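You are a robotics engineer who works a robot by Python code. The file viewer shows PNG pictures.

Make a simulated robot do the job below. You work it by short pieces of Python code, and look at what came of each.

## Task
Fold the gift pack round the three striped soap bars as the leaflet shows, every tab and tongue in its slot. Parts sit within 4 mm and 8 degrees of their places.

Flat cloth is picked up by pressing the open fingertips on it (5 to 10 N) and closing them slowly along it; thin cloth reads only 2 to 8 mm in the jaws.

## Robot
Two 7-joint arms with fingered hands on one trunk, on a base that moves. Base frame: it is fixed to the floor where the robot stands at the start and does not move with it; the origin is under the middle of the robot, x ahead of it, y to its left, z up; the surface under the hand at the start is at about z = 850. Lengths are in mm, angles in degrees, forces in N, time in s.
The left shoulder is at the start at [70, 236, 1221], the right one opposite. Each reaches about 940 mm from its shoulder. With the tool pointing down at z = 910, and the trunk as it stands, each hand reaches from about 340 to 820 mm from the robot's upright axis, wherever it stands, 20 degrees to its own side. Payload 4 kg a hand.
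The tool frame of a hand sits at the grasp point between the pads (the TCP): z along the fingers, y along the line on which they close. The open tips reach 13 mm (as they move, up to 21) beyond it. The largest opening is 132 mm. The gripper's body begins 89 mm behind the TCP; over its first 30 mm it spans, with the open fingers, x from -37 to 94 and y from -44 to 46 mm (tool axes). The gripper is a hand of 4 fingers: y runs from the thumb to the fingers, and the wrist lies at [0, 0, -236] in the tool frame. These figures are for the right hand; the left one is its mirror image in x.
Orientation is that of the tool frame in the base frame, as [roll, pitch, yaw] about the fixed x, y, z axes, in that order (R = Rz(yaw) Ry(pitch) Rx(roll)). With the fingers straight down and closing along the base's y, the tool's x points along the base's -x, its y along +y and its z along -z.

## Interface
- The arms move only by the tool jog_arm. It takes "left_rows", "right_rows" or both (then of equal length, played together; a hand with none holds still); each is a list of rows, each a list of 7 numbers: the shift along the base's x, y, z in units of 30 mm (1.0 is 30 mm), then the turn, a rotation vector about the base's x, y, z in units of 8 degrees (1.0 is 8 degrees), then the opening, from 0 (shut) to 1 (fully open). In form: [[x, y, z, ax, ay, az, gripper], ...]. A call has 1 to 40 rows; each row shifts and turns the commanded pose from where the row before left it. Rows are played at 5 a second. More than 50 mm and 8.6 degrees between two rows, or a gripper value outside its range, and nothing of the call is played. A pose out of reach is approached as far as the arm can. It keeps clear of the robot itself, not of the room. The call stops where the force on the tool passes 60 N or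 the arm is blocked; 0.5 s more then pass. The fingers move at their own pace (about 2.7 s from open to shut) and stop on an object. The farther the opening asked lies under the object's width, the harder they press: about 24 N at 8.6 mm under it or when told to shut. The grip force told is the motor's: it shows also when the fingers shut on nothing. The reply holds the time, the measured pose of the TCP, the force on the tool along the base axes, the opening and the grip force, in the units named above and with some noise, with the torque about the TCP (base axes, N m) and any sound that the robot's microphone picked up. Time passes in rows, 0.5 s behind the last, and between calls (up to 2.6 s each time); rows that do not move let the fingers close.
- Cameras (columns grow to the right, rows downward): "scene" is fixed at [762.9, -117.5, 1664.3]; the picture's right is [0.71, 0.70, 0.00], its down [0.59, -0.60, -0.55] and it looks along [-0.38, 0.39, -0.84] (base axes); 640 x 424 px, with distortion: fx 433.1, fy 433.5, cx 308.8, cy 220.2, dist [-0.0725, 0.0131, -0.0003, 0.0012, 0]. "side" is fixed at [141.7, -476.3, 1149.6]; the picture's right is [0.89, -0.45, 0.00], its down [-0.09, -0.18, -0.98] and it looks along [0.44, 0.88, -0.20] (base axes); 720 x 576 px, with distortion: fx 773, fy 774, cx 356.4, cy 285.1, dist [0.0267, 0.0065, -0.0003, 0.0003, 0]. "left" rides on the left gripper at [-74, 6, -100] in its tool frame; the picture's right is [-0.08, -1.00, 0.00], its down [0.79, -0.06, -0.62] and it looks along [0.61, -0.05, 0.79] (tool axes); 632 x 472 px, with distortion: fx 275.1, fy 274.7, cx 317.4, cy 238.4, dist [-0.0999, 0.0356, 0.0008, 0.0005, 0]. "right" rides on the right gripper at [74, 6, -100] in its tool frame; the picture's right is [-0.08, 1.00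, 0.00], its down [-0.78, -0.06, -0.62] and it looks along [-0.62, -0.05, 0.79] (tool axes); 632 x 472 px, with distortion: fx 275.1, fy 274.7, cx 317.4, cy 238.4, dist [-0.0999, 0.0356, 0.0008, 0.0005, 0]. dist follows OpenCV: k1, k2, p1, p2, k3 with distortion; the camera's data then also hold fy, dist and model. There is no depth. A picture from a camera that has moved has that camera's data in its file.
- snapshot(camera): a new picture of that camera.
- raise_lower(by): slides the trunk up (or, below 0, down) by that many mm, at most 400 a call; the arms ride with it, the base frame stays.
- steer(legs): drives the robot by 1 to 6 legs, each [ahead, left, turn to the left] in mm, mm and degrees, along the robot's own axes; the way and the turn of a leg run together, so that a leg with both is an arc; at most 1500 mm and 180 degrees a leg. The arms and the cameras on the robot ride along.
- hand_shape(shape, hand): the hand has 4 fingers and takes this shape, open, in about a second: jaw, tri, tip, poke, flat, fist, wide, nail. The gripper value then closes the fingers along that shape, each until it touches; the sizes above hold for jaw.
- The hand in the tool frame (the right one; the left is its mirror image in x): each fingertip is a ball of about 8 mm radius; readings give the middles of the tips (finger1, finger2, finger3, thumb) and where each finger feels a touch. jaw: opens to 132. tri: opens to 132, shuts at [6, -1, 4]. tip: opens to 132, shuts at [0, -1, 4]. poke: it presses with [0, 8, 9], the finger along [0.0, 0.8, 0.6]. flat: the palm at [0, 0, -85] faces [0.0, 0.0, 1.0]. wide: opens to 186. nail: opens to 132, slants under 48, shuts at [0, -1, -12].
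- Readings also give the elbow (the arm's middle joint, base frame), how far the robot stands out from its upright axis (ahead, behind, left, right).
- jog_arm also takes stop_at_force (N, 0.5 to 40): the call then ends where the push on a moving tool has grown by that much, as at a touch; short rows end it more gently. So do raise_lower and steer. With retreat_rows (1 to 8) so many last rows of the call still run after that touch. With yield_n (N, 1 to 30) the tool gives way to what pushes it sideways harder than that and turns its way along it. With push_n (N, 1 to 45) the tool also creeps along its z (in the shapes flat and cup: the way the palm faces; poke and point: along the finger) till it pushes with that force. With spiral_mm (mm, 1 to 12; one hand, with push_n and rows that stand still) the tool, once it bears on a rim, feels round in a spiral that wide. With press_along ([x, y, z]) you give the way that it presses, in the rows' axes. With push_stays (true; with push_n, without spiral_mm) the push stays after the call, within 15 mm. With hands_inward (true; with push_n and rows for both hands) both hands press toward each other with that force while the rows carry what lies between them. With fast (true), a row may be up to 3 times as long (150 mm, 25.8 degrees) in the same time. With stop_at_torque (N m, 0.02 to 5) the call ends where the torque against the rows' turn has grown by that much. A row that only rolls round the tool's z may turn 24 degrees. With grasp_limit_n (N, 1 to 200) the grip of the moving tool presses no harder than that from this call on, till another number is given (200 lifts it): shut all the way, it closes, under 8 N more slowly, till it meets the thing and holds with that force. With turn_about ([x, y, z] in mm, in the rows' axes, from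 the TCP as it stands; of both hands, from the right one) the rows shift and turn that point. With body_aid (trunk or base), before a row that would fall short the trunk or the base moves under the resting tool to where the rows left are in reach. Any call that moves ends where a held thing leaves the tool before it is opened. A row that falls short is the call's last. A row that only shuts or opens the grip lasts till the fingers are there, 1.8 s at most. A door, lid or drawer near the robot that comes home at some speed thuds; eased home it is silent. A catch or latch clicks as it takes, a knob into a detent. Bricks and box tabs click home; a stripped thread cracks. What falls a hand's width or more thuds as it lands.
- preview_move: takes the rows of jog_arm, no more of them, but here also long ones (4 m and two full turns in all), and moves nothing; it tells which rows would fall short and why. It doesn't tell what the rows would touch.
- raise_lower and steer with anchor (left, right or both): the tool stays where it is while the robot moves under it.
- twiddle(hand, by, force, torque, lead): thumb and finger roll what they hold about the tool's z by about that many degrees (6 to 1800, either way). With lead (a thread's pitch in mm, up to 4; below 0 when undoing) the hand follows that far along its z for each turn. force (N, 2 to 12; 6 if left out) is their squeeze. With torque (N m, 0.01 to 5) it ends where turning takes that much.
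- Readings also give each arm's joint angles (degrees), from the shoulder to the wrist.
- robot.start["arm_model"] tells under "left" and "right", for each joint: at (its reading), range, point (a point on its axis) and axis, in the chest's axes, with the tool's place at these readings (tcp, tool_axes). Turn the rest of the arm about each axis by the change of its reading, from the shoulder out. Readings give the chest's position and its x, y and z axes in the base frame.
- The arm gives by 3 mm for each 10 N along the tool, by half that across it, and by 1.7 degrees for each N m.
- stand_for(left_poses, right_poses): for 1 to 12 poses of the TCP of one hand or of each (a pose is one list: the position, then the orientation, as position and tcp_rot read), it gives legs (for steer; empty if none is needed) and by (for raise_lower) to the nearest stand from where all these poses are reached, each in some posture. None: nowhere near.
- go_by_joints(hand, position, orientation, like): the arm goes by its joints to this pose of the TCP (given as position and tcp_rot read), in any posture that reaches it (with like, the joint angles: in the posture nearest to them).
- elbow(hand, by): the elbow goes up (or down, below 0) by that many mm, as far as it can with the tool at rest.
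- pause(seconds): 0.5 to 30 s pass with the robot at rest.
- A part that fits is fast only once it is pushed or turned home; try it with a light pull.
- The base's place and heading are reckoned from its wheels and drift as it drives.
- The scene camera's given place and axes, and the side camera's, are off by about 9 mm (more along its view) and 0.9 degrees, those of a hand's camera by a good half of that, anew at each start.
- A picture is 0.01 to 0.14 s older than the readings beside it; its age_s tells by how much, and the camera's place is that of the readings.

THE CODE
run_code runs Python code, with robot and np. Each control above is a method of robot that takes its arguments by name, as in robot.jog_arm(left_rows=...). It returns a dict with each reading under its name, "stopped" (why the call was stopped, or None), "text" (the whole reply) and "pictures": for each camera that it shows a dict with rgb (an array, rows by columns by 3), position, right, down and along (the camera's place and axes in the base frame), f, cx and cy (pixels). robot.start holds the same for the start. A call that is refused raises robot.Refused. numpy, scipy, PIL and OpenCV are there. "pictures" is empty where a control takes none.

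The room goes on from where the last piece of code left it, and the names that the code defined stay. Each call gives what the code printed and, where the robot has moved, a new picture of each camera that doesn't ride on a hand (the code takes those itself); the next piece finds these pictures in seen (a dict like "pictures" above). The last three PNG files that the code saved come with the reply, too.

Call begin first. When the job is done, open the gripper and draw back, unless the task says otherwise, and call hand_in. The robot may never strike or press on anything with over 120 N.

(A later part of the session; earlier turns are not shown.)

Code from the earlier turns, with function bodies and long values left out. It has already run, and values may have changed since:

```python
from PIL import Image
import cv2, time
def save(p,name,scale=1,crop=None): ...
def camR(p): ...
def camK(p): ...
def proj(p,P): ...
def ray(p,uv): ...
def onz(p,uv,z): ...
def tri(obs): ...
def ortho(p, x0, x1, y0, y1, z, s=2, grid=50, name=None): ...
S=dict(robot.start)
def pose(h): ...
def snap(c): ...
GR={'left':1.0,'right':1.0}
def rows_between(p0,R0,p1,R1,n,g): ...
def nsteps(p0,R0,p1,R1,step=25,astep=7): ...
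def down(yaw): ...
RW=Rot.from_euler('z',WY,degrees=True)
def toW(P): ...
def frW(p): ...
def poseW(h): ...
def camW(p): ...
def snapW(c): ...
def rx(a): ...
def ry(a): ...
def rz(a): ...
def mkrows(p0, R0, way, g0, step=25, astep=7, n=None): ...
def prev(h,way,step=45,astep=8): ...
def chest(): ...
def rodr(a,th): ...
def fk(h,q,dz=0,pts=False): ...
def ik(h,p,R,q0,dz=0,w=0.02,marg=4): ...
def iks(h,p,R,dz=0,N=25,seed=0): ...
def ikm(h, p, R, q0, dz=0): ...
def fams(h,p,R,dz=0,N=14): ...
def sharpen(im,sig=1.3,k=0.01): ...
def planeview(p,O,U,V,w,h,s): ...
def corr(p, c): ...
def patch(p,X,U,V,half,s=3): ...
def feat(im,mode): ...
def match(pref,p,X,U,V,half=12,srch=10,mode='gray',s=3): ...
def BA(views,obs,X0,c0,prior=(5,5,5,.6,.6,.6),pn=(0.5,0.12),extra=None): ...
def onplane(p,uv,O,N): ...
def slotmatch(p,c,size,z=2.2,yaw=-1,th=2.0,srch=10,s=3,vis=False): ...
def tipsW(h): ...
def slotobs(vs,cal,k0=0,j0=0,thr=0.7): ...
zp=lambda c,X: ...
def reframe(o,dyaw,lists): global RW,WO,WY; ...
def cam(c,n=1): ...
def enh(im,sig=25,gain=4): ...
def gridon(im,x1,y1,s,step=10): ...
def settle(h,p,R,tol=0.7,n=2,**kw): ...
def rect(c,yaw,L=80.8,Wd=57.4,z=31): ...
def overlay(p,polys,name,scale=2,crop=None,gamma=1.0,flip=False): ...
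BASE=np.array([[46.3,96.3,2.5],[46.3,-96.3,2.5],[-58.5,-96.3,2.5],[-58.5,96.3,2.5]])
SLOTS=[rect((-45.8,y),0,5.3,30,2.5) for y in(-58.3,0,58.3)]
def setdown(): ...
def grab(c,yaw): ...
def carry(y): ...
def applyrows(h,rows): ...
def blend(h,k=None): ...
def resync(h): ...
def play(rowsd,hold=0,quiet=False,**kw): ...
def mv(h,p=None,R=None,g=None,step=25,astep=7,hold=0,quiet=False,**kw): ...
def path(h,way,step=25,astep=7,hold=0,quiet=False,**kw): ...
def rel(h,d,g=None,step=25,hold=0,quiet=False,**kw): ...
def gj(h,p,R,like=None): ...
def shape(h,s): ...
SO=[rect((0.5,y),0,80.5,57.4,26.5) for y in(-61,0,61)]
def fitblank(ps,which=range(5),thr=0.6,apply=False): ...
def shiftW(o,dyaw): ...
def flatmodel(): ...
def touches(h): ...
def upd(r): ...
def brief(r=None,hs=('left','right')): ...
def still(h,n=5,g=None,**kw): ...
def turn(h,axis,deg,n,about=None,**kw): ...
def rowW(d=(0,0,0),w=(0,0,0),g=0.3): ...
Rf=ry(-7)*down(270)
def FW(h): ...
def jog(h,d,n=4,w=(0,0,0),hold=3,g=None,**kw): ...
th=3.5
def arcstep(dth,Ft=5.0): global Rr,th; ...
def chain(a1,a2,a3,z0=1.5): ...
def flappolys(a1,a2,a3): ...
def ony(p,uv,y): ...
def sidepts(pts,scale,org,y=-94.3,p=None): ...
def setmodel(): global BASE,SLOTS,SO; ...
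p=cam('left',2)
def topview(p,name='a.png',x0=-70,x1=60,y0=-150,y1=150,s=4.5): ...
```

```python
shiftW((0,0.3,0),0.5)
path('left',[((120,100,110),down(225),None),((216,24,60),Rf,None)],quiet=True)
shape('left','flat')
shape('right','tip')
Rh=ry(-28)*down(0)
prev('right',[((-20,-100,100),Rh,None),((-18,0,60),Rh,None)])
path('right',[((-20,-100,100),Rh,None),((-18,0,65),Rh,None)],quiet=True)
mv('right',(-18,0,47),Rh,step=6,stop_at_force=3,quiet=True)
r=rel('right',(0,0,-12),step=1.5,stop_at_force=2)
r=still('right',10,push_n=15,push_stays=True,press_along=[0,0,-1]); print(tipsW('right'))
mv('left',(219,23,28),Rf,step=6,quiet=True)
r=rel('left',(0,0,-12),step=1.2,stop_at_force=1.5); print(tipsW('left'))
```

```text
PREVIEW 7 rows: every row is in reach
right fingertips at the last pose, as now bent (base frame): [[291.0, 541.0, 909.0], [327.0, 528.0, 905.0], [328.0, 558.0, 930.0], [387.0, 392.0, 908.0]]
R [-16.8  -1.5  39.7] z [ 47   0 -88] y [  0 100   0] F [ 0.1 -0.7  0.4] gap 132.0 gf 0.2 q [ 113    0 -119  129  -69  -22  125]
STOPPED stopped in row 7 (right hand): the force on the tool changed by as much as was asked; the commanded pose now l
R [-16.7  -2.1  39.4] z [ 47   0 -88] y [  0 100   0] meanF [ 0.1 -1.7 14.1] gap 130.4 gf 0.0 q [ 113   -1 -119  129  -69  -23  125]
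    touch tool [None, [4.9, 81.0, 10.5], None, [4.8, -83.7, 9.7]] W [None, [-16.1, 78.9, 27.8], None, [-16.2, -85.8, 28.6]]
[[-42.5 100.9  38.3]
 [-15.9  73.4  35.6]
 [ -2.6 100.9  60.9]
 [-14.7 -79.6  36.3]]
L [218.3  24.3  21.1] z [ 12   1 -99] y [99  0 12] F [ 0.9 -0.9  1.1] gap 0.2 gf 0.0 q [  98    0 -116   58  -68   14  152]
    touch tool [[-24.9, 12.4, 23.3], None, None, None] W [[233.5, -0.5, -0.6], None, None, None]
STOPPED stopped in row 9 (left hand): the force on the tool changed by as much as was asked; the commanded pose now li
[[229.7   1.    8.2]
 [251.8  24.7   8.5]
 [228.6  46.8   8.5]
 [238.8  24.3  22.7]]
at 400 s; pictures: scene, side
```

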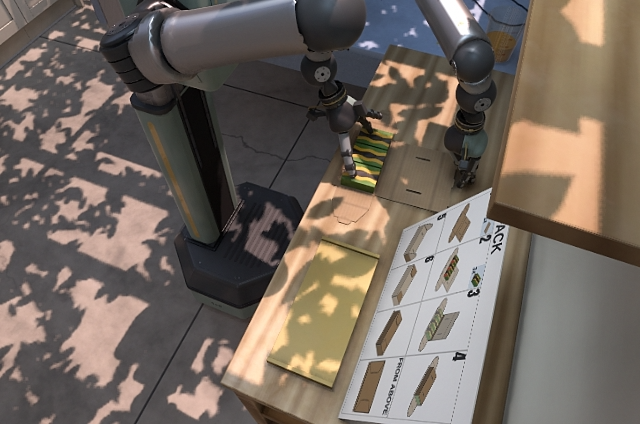

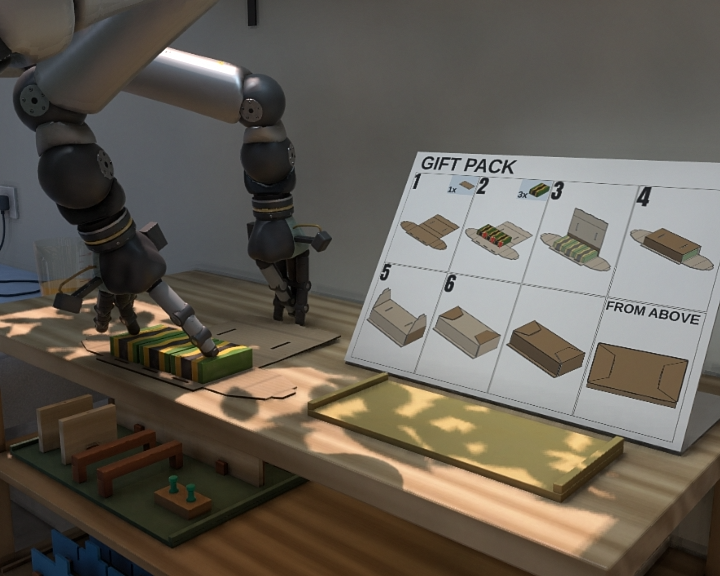

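```python
jog('left',(0,5,0.6),quiet=True)
r=rel('left',(-12,0,0),step=0.8,stop_at_force=2.5); r=still('left',4)
while FW('left')[0]<3.0: r=jog('left',(-1,0,0),n=2)
print(tipsW('left'))
c=tipsW('left')[[0,2]].mean(0); th=np.degrees(np.arctan2(c[2]-1.5,c[0]-46.3)); Rr=np.hypot(c[2]-1.5,c[0]-46.3); print(th,Rr)
def arcstep(dth,Ft=5.0,gain=0.5,w=(0,0,0)):
    global th,Rr
    F=FW('left'); er=np.array([np.cos(np.radians(th)),0,np.sin(np.radians(th))]); et=np.array([-er[2],0,er[0]])
    dr=np.clip((F@er-Ft)*gain,-1.5,1.0)
    p0=Rr*er; th+=dth; Rr+=dr; p1=Rr*np.array([np.cos(np.radians(th)),0,np.sin(np.radians(th))])
    r=jog('left',p1-p0,n=4,quiet=True)
    F=FW('left'); er=p1/Rr; et=np.array([-er[2],0,er[0]])
    t=S['_last'].get('left_touch'); tp=np.array(S['left_fingertips']); R=poseW('left')[1]
    nn=[] if t is None else [None if x is None else round(np.degrees(np.arctan2(*(R.apply(tp[i]-x)[[2,0]])))) for i,x in enumerate(t)]
    print('th %.1f R %.1f Fr %.1f Ft %.2f'%(th,Rr,F@er,F@et),'normal',nn,r['stopped'])
    return np.linalg.norm(F)
while th<25:
    if arcstep(3,4)<0.7: break
save(cam('side',3),'b.png',5,(140,200,400,400))
```

```text
L [209.9  28.7  21. ] z [ 13   1 -99] y [99  0 13] F [ 2.9 -0.4 -0.9] gap 0.2 gf 0.0 q [  98    2 -115   62  -68   12  154]
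    touch tool [[-23.5, 4.2, 14.6], None, [23.2, 3.5, 13.8], None] W [[215.9, 5.3, 6.9], None, [215.2, 52.0, 7.9], None]
STOPPED stopped in row 15 (left hand): the force on the tool changed by as much as was asked; the commanded pose now l
L [209.4  28.   20.1] z [ 13   1 -99] y [99  0 13] meanF [3.9 0.2 0.4] gap 126.2 gf 0.1 q [  98    2 -115   62  -68   12  154]
    touch tool [[-23.2, 3.0, 13.0], None, [23.2, 3.1, 13.1], None] W [[214.0, 4.9, 7.4], None, [214.2, 51.3, 7.7], None]
[[219.6   4.7   6.6]
 [244.2  27.9   7.4]
 [219.3  51.8   7.3]
 [229.8  28.   21.8]]
1.8100834696612822 173.23492283652348
th 4.8 R 173.2 Fr 5.0 Ft -0.02 normal [-3, None, 5, None] None
th 7.8 R 173.7 Fr 4.1 Ft -0.07 normal [2, None, 12, None] None
th 10.8 R 173.7 Fr 3.1 Ft -0.10 normal [18, None, 9, None] None
th 13.8 R 173.3 Fr 1.9 Ft -0.60 normal [19, None, 21, None] None
th 16.8 R 172.2 Fr 0.2 Ft 0.08 normal [] None
at 416 s; pictures: scene, side, b.png
```

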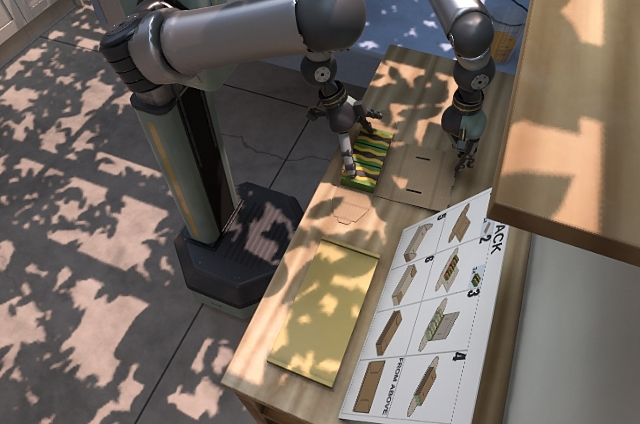

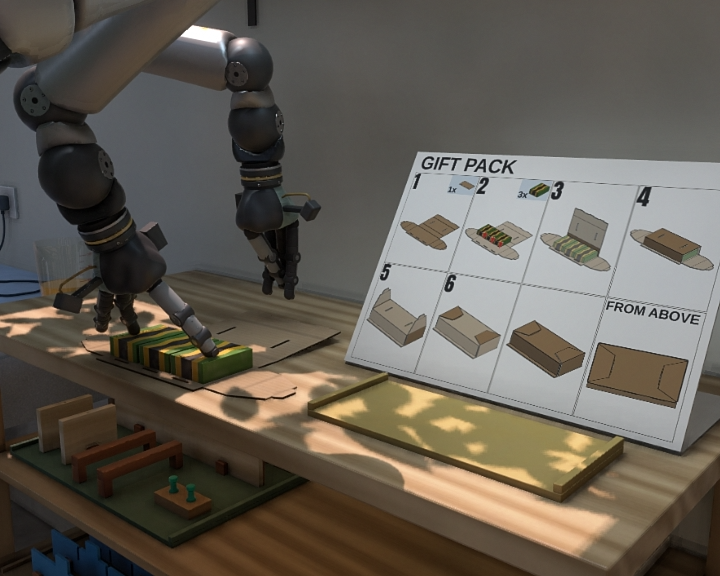

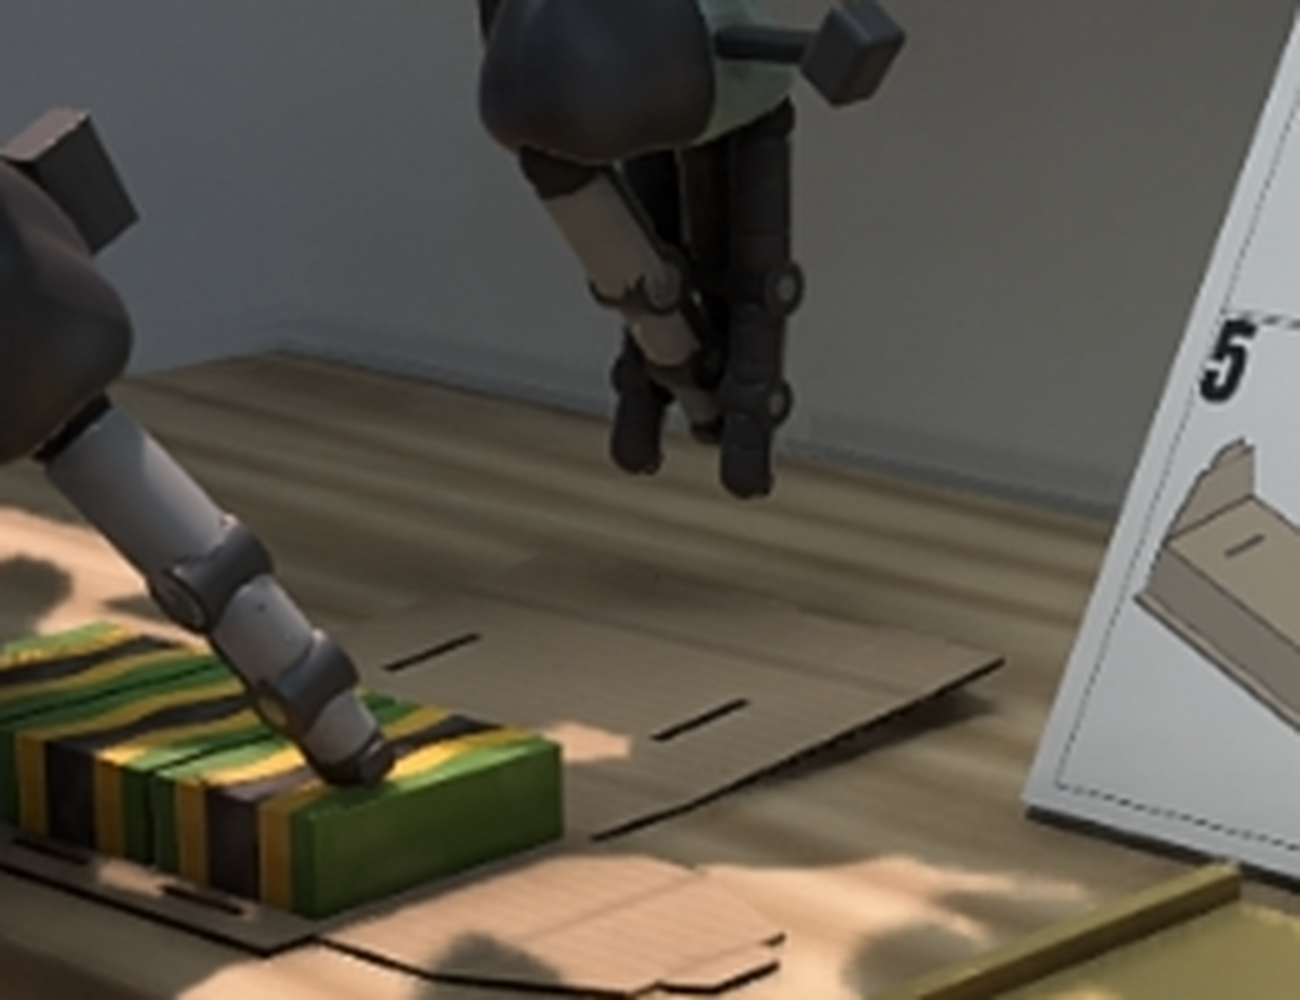

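```python
print(sidepts([(597,838),(700,803),(915,706),(1003,660)],5,(140,200)))
rel('left',(0,20,25),quiet=True)
shape('left','poke')
path('left',[((200,45,90),down(180),None),((215,20,70),down(90),None),((228,20,45),down(90),None)],quiet=True)
mv('left',(228,20,19),down(90),step=6,stop_at_force=2); print(S['left_fingertips'])
r=rel('left',(0,0,-10),step=1.2,stop_at_force=1.5); print(tipsW('left'))
jog('left',(0,0,0.8),quiet=True)
r=rel('left',(-14,0,0),step=0.8,stop_at_force=2); r=still('left',4); print(tipsW('left'))
save(cam('side',3),'b.png',6,(200,250,380,380))
```

```text
[[ 48.2 -94.3   3. ]
 [ 85.3 -94.3   3.2]
 [170.4 -94.3  10.3]
 [208.4 -94.3  15.3]]
L [228.7  19.1  18.3] z [   0    0 -100] y [-100    0    0] F [ 0.5 -0.8  0.7] gap 0.0 gf 0.1 q [  99  -11 -135   42  -62   39  -28]
[[-22.5, 10.8, -32.9], [0.3, 10.9, -33.1], [22.5, 11.3, -31.8], [-0.9, -0.1, 2.2]]
L [228.3  19.4  14.5] z [   0    0 -100] y [-100    0    0] F [ 0.3 -0.8  0.3] gap 0.0 gf 0.0 q [  98  -11 -135   41  -61   39  -28]
    touch tool [None, None, None, [0.2, 3.5, 14.3]] W [None, None, None, [224.8, 19.2, 0.2]]
STOPPED stopped in row 7 (left hand): the force on the tool changed by as much as was asked; the commanded pose now li
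[[217.5  41.8  47.5]
 [217.5  19.   47.6]
 [217.1  -3.2  46.3]
 [228.2  18.3  10.8]]
L [218.1  20.3  15.5] z [   0    0 -100] y [-100    0    0] F [ 1.4 -0.2  0.6] gap 0.0 gf 0.1 q [  99   -9 -130   45  -64   34  -29]
    touch tool [None, None, None, [-0.4, 8.2, 2.5]] W [None, None, None, [209.9, 20.7, 13.0]]
STOPPED stopped in row 15 (left hand): the force on the tool changed by as much as was asked; the commanded pose now l
L [219.   18.5  15.3] z [   0    0 -100] y [-100    0    0] meanF [ 1.9 -0.2  0.1] gap 0.0 gf 0.1 q [  99   -9 -130   45  -64   34  -29]
    touch tool [None, None, None, [0.1, 8.1, 3.2]] W [None, None, None, [210.9, 18.4, 12.1]]
[[208.2  40.9  48.3]
 [208.2  18.1  48.4]
 [207.9  -4.1  47.1]
 [219.4  18.4  11.2]]
at 434 s; pictures: scene, side, b.png
```

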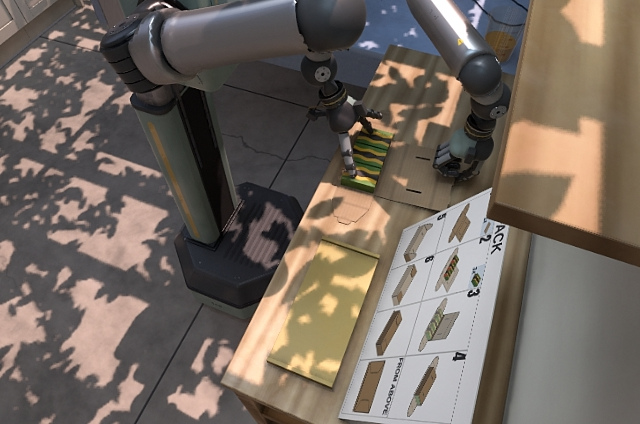

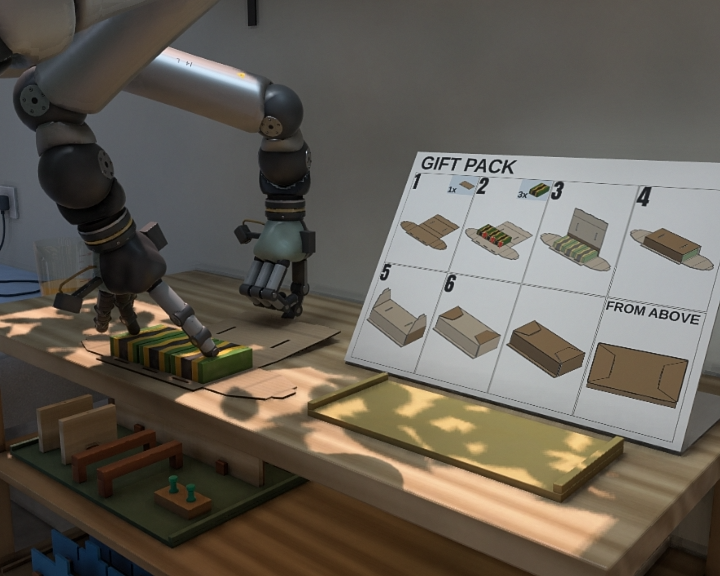

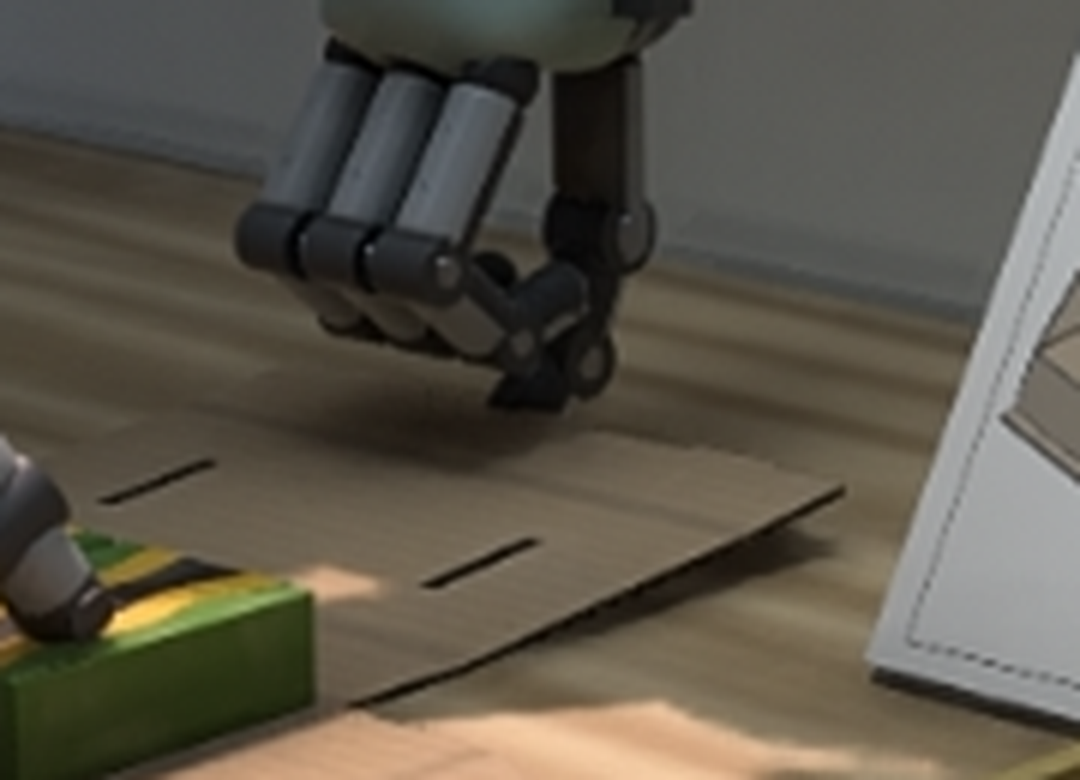

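```python
HG=np.array([46.3,0,1.5])
def thumbstate(h='left',i=3,H=None):
    H=HG if H is None else H
    c=tipsW(h)[i]; d=c-H; return np.degrees(np.arctan2(d[2],d[0])),np.hypot(d[0],d[2]),c
def normal(h='left',i=3):
    t=S['_last'].get(h+'_touch')
    if not t or t[i] is None: return None
    n=poseW(h)[1].apply(np.array(t[i])-np.array(S[h+'_fingertips'][i])); return np.round(n,1)
def pusharc(dth,F=4):
    a,R,c=thumbstate(); m=np.radians(a+dth/2); er=np.array([np.cos(m),0,np.sin(m)]); et=np.array([-er[2],0,er[0]])
    r=jog('left',et*R*np.radians(dth),n=10,quiet=True,push_n=F,press_along=[float(x) for x in RW.apply(-er)])
    a,R,c=thumbstate(); m=np.radians(a); er=np.array([np.cos(m),0,np.sin(m)]); et=np.array([-er[2],0,er[0]]); Fv=FW('left')
    print('th %.1f R %.1f Fr %.1f Ft %.2f'%(a,R,Fv@er,Fv@et),'contact dir',normal(),r['stopped'])
    return a,R
for i in range(4):
    a,R=pusharc(4)
    if R<165 or normal() is None: break
save(cam('side',3),'b.png',5,(140,200,400,400))
```

```text
th 7.1 R 172.5 Fr 3.5 Ft -0.43 contact dir [-7.6 -0.   2.3] None
th 11.7 R 169.0 Fr 1.8 Ft -0.34 contact dir [-7.4  0.5  6.5] None
th 15.3 R 153.8 Fr 0.9 Ft -0.50 contact dir [ 5.1 -0.  15.8] None
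at 443 s; pictures: scene, side, b.png
```

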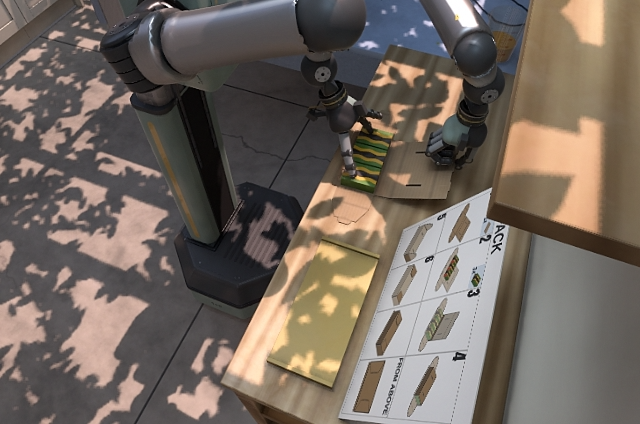

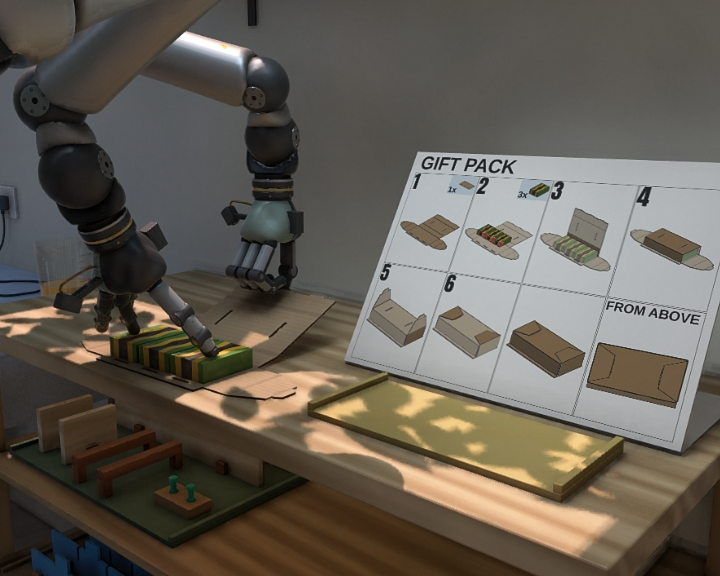

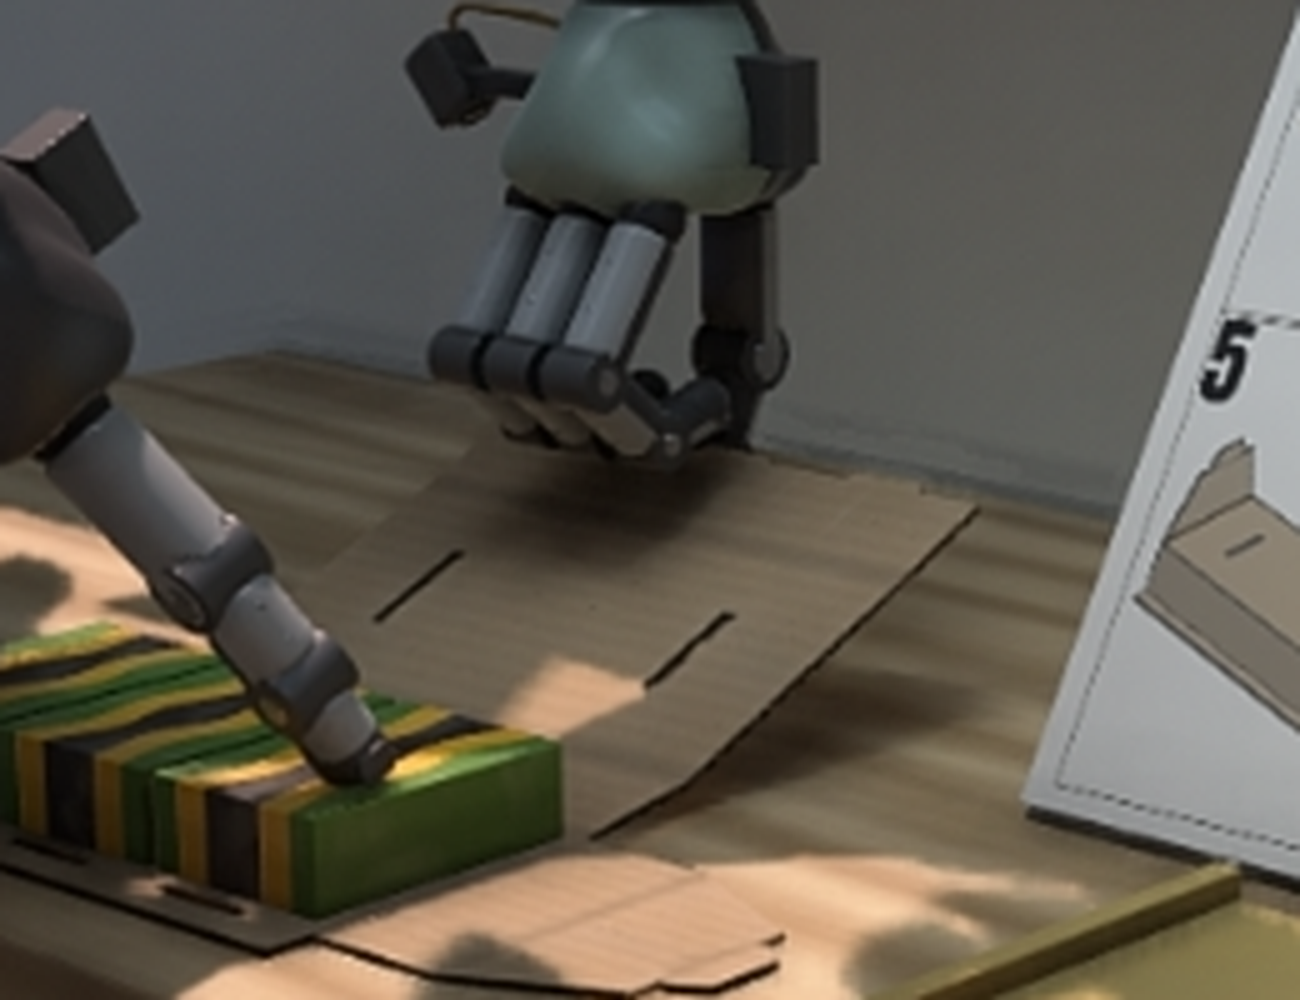

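```python
def arc(h,i,a1,R1,H=None,da=2.0,w=(0,0,0),**kw):
    H=HG if H is None else H
    a0,R0,c=thumbstate(h,i,H); n=max(1,int(np.ceil(max(abs(a1-a0)/da,abs(R1-R0)/4))))
    A=np.radians(np.linspace(a0,a1,n+1)); Rs=np.linspace(R0,R1,n+1)
    P=np.c_[Rs*np.cos(A),np.zeros(n+1),Rs*np.sin(A)]
    r=play({h:[rowW(d,np.array(w)/n,GR[h]) for d in np.diff(P,axis=0)]},hold=4,quiet=True,**kw)
    a,R,c=thumbstate(h,i,H); m=np.radians(a); er=np.array([np.cos(m),0,np.sin(m)]); et=np.array([-er[2],0,er[0]]); Fv=FW(h)
    print('th %.1f R %.1f Fr %.1f Ft %.2f'%(a,R,Fv@er,Fv@et),'c',c,'contact dir',normal(h,i),[k for k,x in enumerate(r.get(h+'_touch') or []) if x],r['stopped'])
    return r
for a in (24,32,40,48,56):
    r=arc('left',3,a,152,stop_at_force=5)
    if r['stopped']: break
brief()
save(cam('side',3),'b.png',5,(120,170,400,400))
```

```text
th 23.7 R 152.3 Fr 0.5 Ft -0.82 c [185.8  21.2  62.6] contact dir [ 4.1 -0.3 14.5] [3] None
th 31.8 R 151.7 Fr -0.1 Ft -0.87 c [175.2  20.7  81.5] contact dir [-6.6 -0.1  6.6] [3] None
th 40.1 R 152.3 Fr -0.3 Ft -0.99 c [162.8  19.7  99.7] contact dir [-7.2 -0.   5.5] [3] None
th 49.0 R 153.1 Fr -0.4 Ft -0.62 c [146.8  21.5 117. ] contact dir [-8.4 -0.5  3. ] [3] None
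th 55.6 R 150.7 Fr 0.3 Ft -1.02 c [131.5  20.7 125.8] contact dir [-9.   0.2  4.6] [3] None
L [131.4  21.  129.8] z [   0    0 -100] y [-100    0    0] meanF [ 1.   0.2 -0.3] gap 0.0 gf 0.1 q [ 115    5 -117   80  -70   29  -14]
    touch tool [None, None, None, [0.1, 8.9, -0.6]] W [None, None, None, [122.5, 20.9, 130.4]]
R [-16.8  -0.7  38.7] z [ 47   0 -88] y [  0 100   0] meanF [-0.   0.7 14.3] gap 131.5 gf 0.1 q [ 113   -1 -119  129  -69  -23  125]
    touch tool [None, [5.1, 81.2, 11.8], None, [5.0, -83.9, 10.0]] W [None, [-15.9, 80.5, 26.0], None, [-16.3, -84.6, 27.4]]
at 453 s; pictures: scene, side, b.png
```

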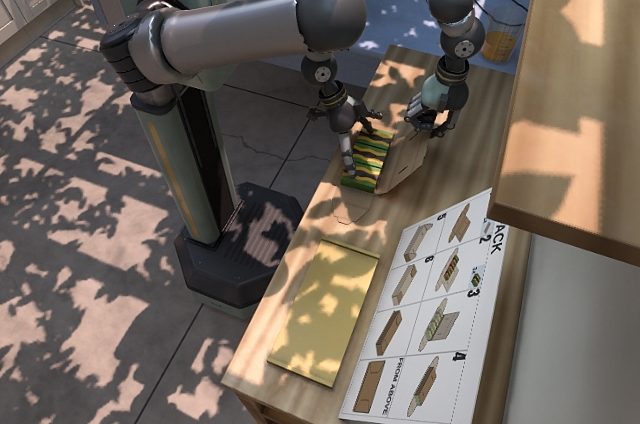

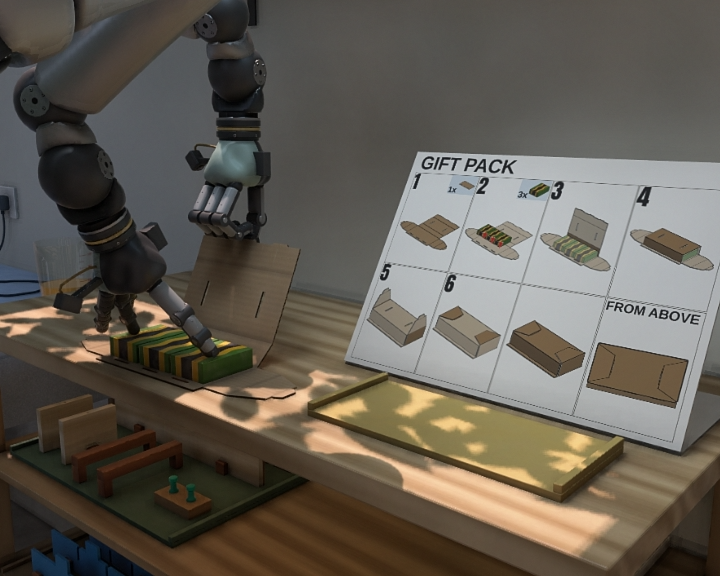

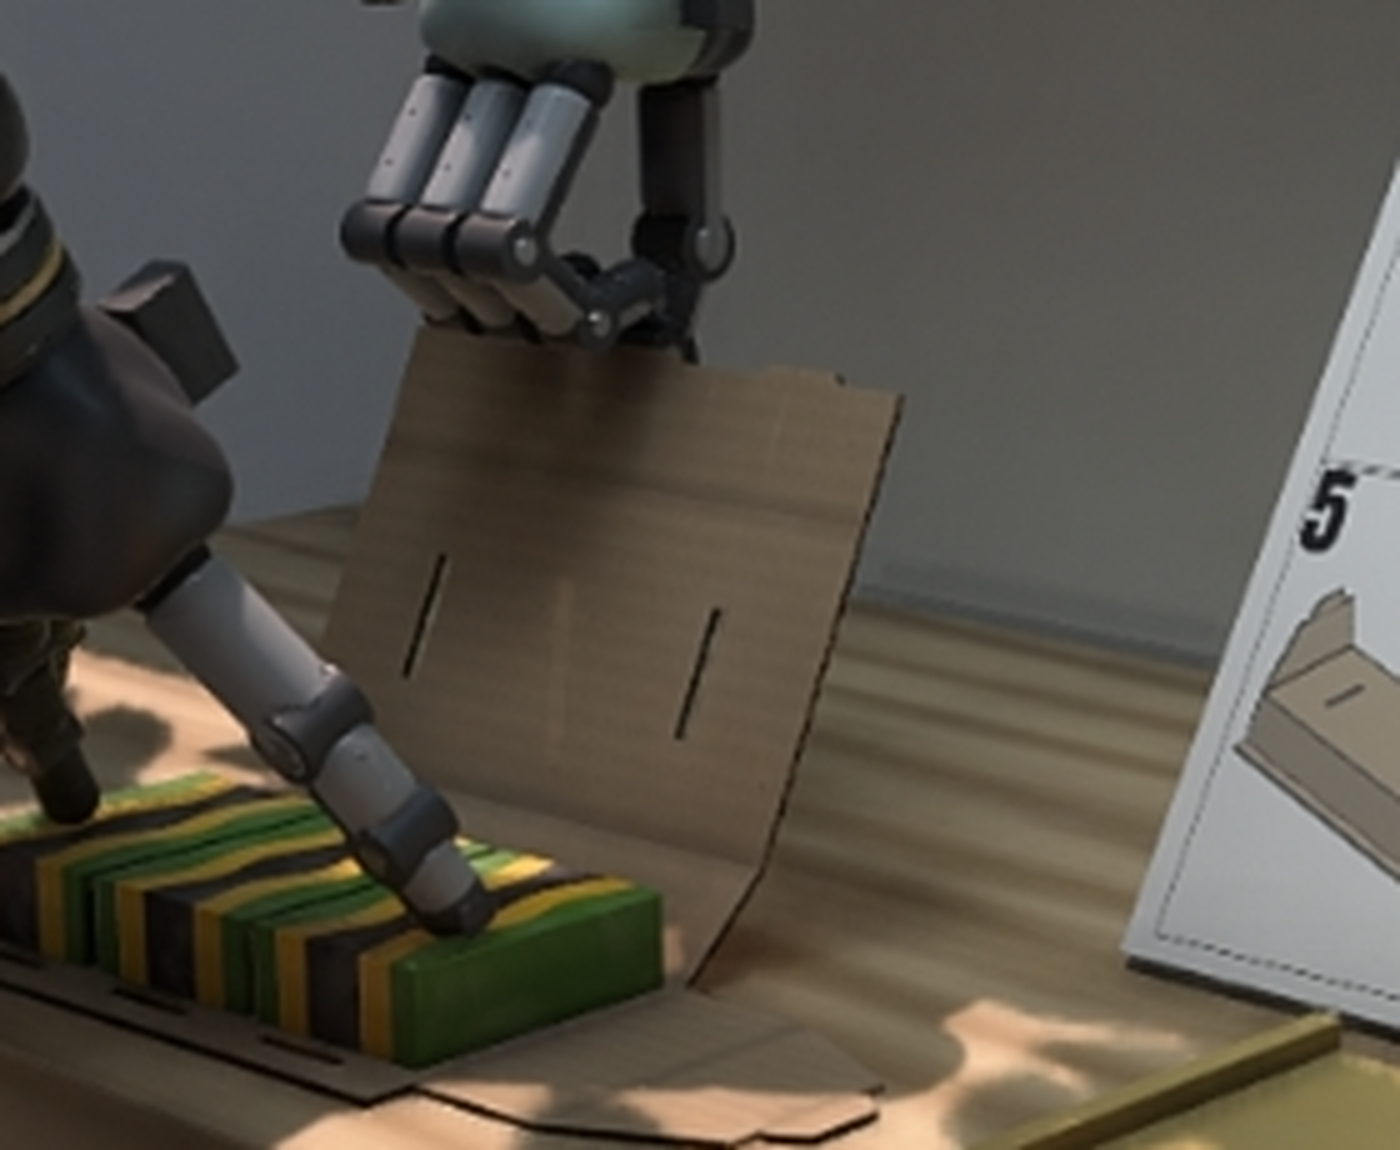

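```python
p=cam('side'); print(sidepts([(692,987),(762,872),(868,525),(901,398)],5,(120,170),p=p))
for t in (36,42,48):
    q,e,m=ikm('right',np.array([-20,0,38.]),ry(-t)*down(0),S['right_joint angles']); print(t,q,round(e,2),round(m))
prev('right',[((-20,0,50),ry(-42)*down(0),None)])
```

```text
[[ 46.5 -94.3   3.7]
 [ 72.  -94.3  28. ]
 [112.9 -94.3 112.2]
 [126.  -94.3 143.8]]
36 [ 116.3  -11.3 -124.9  130.9  -69.5  -29.1  138.2] 0.01 12
42 [ 115.5  -18.4 -127.   131.6  -75.7  -33.4  149.4] 0.01 5
48 [ 112.5  -22.5 -128.6  131.6  -83.5  -37.   158.2] 5.04 1
PREVIEW 2 rows: every row is in reach
right fingertips at the last pose, as now bent (base frame): [[289.0, 542.0, 888.0], [327.0, 527.0, 891.0], [320.0, 556.0, 919.0], [387.0, 390.0, 893.0]]
at 453 s; pictures: scene, side
```

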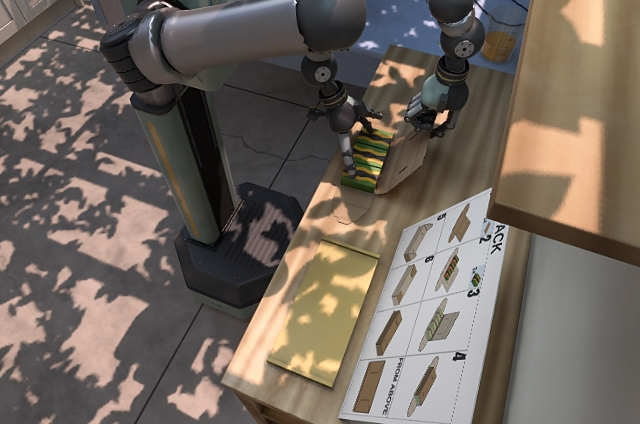

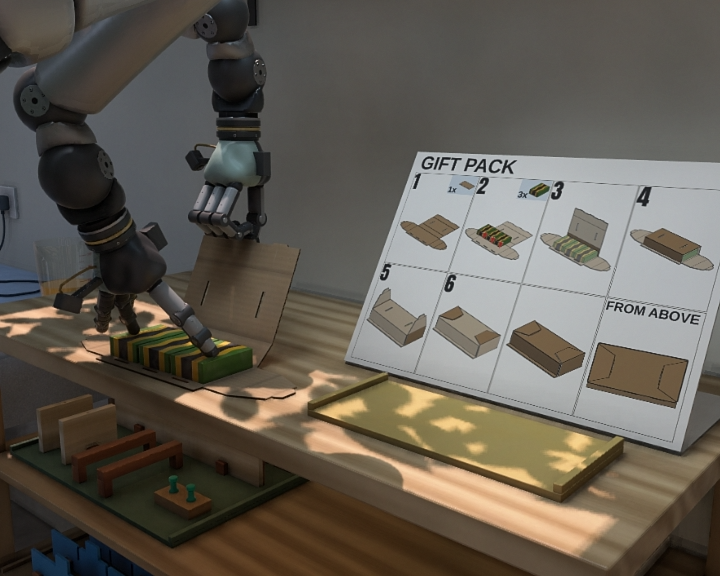

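```python
def lift(h,dz=15):
    r=jog(h,(0,0,dz),n=max(3,int(dz/3)),hold=2,quiet=True); resync(h); return r
def press(h,p,R,F,app=10,over=6,way=None):
    if way: path(h,way,quiet=True)
    p=np.array(p,float)
    r=mv(h,p+[0,0,app],R,step=8,stop_at_force=3,quiet=True)
    if r['stopped']: brief(r,(h,)); raise RuntimeError('touched early')
    r=rel(h,(0,0,-app-over),step=1.5,stop_at_force=2,quiet=True)
    if not r['stopped']: brief(r,(h,)); raise RuntimeError('no touch')
    return still(h,10,push_n=F,push_stays=True,press_along=[0,0,-1])
lift('right',18)
Rh=ry(-38)*down(0)
press('right',(-25,1,38.5),Rh,12,way=[((-25,1,52),Rh,None)])
for a in (68,78):
    r=arc('left',3,a,152,stop_at_force=5)
r=arc('left',3,86,152,w=(0,0,-60),da=0.8,stop_at_force=5)
brief()
```

```text
(resync right [-0.3  1.  -5.6] )
R [-25.4   0.4  38.6] z [ 62   0 -78] y [  0 100   0] meanF [ 0.3 -0.1 11.2] gap 131.2 gf 0.1 q [ 115  -14 -124  133  -75  -32  145]
    touch tool [None, [5.1, 81.0, 10.8], None, [5.7, -83.7, 9.8]] W [None, [-22.6, 81.4, 27.0], None, [-23.8, -83.3, 27.4]]
th 67.3 R 151.4 Fr 0.0 Ft -0.78 c [104.8  22.  141.2] contact dir [-8.1 -0.3  1.4] [3] None
th 77.4 R 152.4 Fr -0.0 Ft -0.69 c [ 79.6  20.5 150.2] contact dir [-9.7 -0.7  0.7] [3] None
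th 86.8 R 153.0 Fr 0.1 Ft -0.86 c [ 54.9  20.9 154.3] contact dir [-10.9   0.2  -0.7] [3] None
L [ 54.4  20.8 158. ] z [  -1    0 -100] y [-51  86   1] meanF [ 0.9 -0.2  0.1] gap 0.0 gf 0.1 q [ 127    8 -120  100  -60   32  -56]
    touch tool [None, None, None, [8.9, 5.5, 4.5]] W [None, None, None, [43.9, 21.1, 153.6]]
R [-25.7   0.4  39. ] z [ 62   0 -78] y [  0 100   0] meanF [-0.6  0.1 12.4] gap 131.4 gf 0.0 q [ 115  -14 -124  133  -75  -31  145]
    touch tool [None, [4.7, 80.8, 10.6], None, [6.2, -83.6, 10.4]] W [None, [-23.0, 81.2, 27.7], None, [-24.0, -83.2, 27.1]]
at 472 s; pictures: scene, side
```

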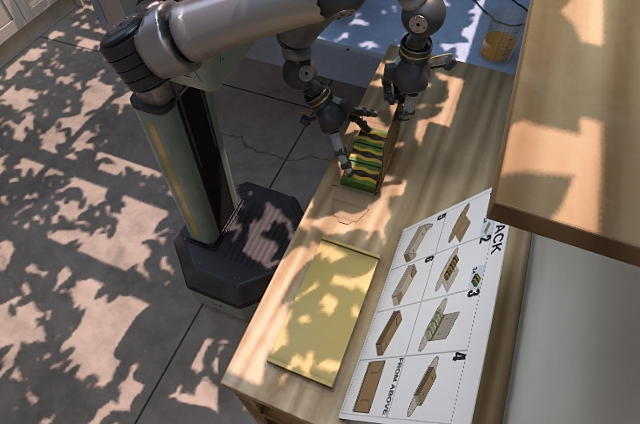

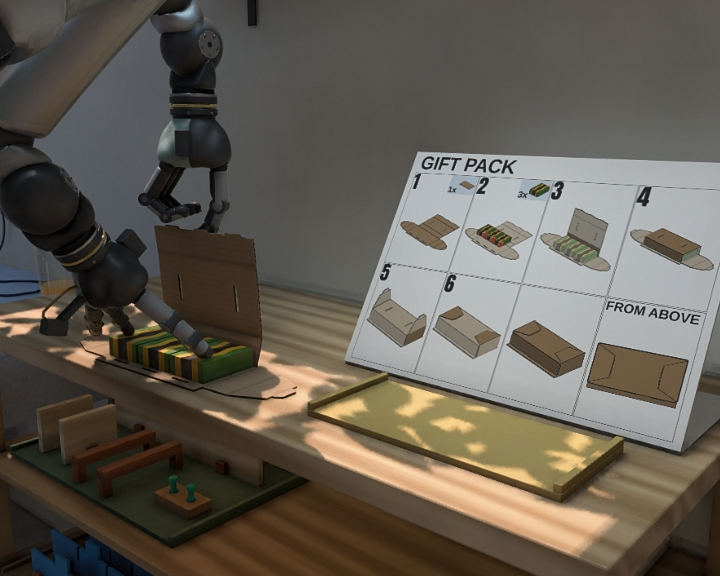

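```python
for a in (94,101):
    r=arc('left',3,a,152,stop_at_force=3)
    if r['stopped']: break
p=cam('side',3); overlay(p,flappolys(89,21,3)+SO+[BASE],'b.png',5,(70,190,330,410),gamma=0.7)
```

```text
th 93.7 R 151.6 Fr 0.6 Ft -0.63 c [ 36.5  22.4 152.8] contact dir [-8.6  0.2 -2.3] [3] None
th 100.9 R 151.8 Fr 0.1 Ft -0.89 c [ 17.7  20.9 150.6] contact dir [ -7.3   0.3 -12.1] [3] None
at 476 s; pictures: scene, side, b.png
```

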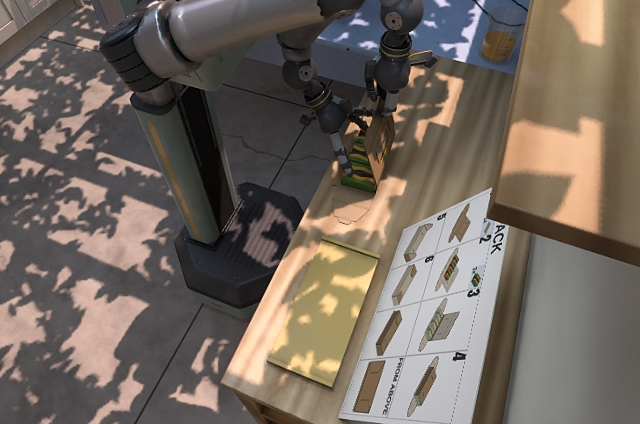

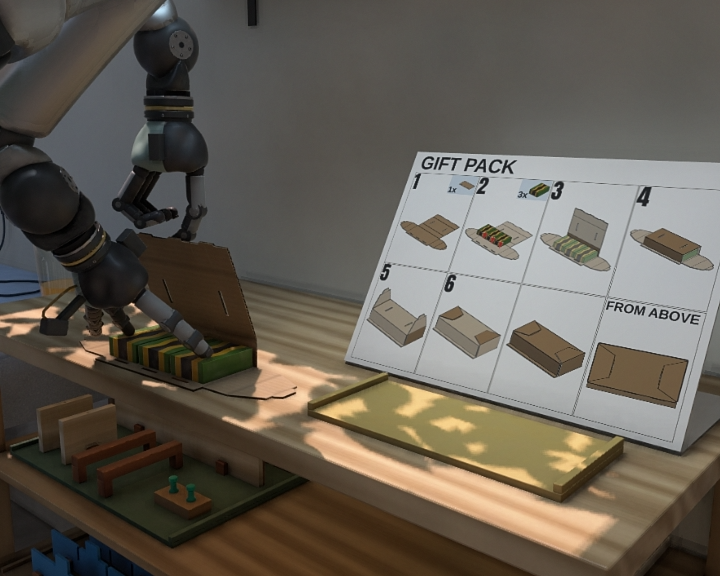

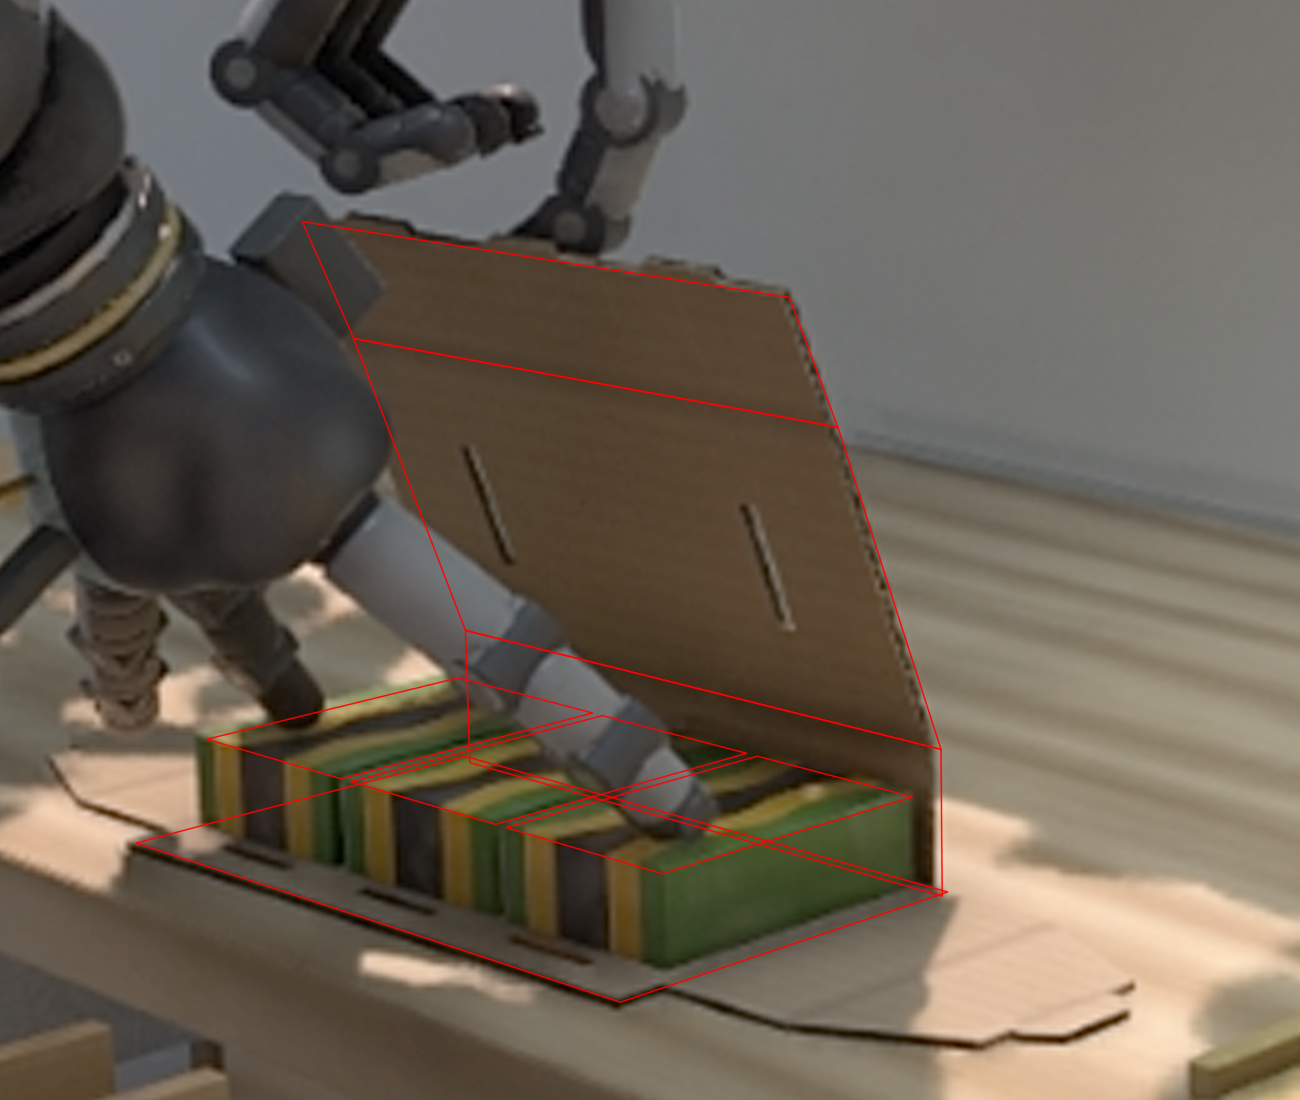

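```python
upd(robot.pause(seconds=2))
for a in (92,84,76,70,64,58):
    r=arc('left',3,a,152)
    if not r.get('left_touch'): break
upd(robot.pause(seconds=2))
def fitflap(p,g,rng=(10,10,12),y=-94.3,x0=46.3):
    f=np.log(p['rgb'].astype(np.float32).mean(2)+5); rid=cv2.GaussianBlur(f,(0,0),2.0)-cv2.GaussianBlur(f,(0,0),0.6)
    from scipy.ndimage import map_coordinates
    def sc(a):
        P=chain(*a[:3]); P[:,0]+=a[3]; Q=np.concatenate([np.linspace(P[i],P[i+1],n)[1:-1] for i,n in enumerate((14,30,14))])
        uv=proj(p,np.c_[Q[:,0],np.full(len(Q),y),Q[:,1]]); return -np.clip(map_coordinates(rid,[uv[:,1],uv[:,0]],order=1),-.1,.25).mean()
    from scipy.optimize import differential_evolution as de
    s=de(sc,[(g[i]-rng[i],g[i]+rng[i]) for i in range(3)]+[(-4,3)],seed=0,tol=1e-3,popsize=20); print('flap',s.x,round(-s.fun,3)); return s.x
p=cam('side',3); a=fitflap(p,(70,6,0)); overlay(p,flappolys(*a[:3]),'b.png',4,(70,190,350,410),gamma=0.7)
```

```text
th 92.4 R 152.5 Fr 0.3 Ft -0.47 c [ 40.   21.2 153.9] contact dir [-9.7  0.6 -1.5] [3] None
th 84.6 R 154.1 Fr 0.3 Ft -0.46 c [ 60.7  19.6 154.9] contact dir None [] None
flap [76.3 13.6  3.7 -4. ] 0.174
at 484 s; pictures: scene, side, b.png
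```

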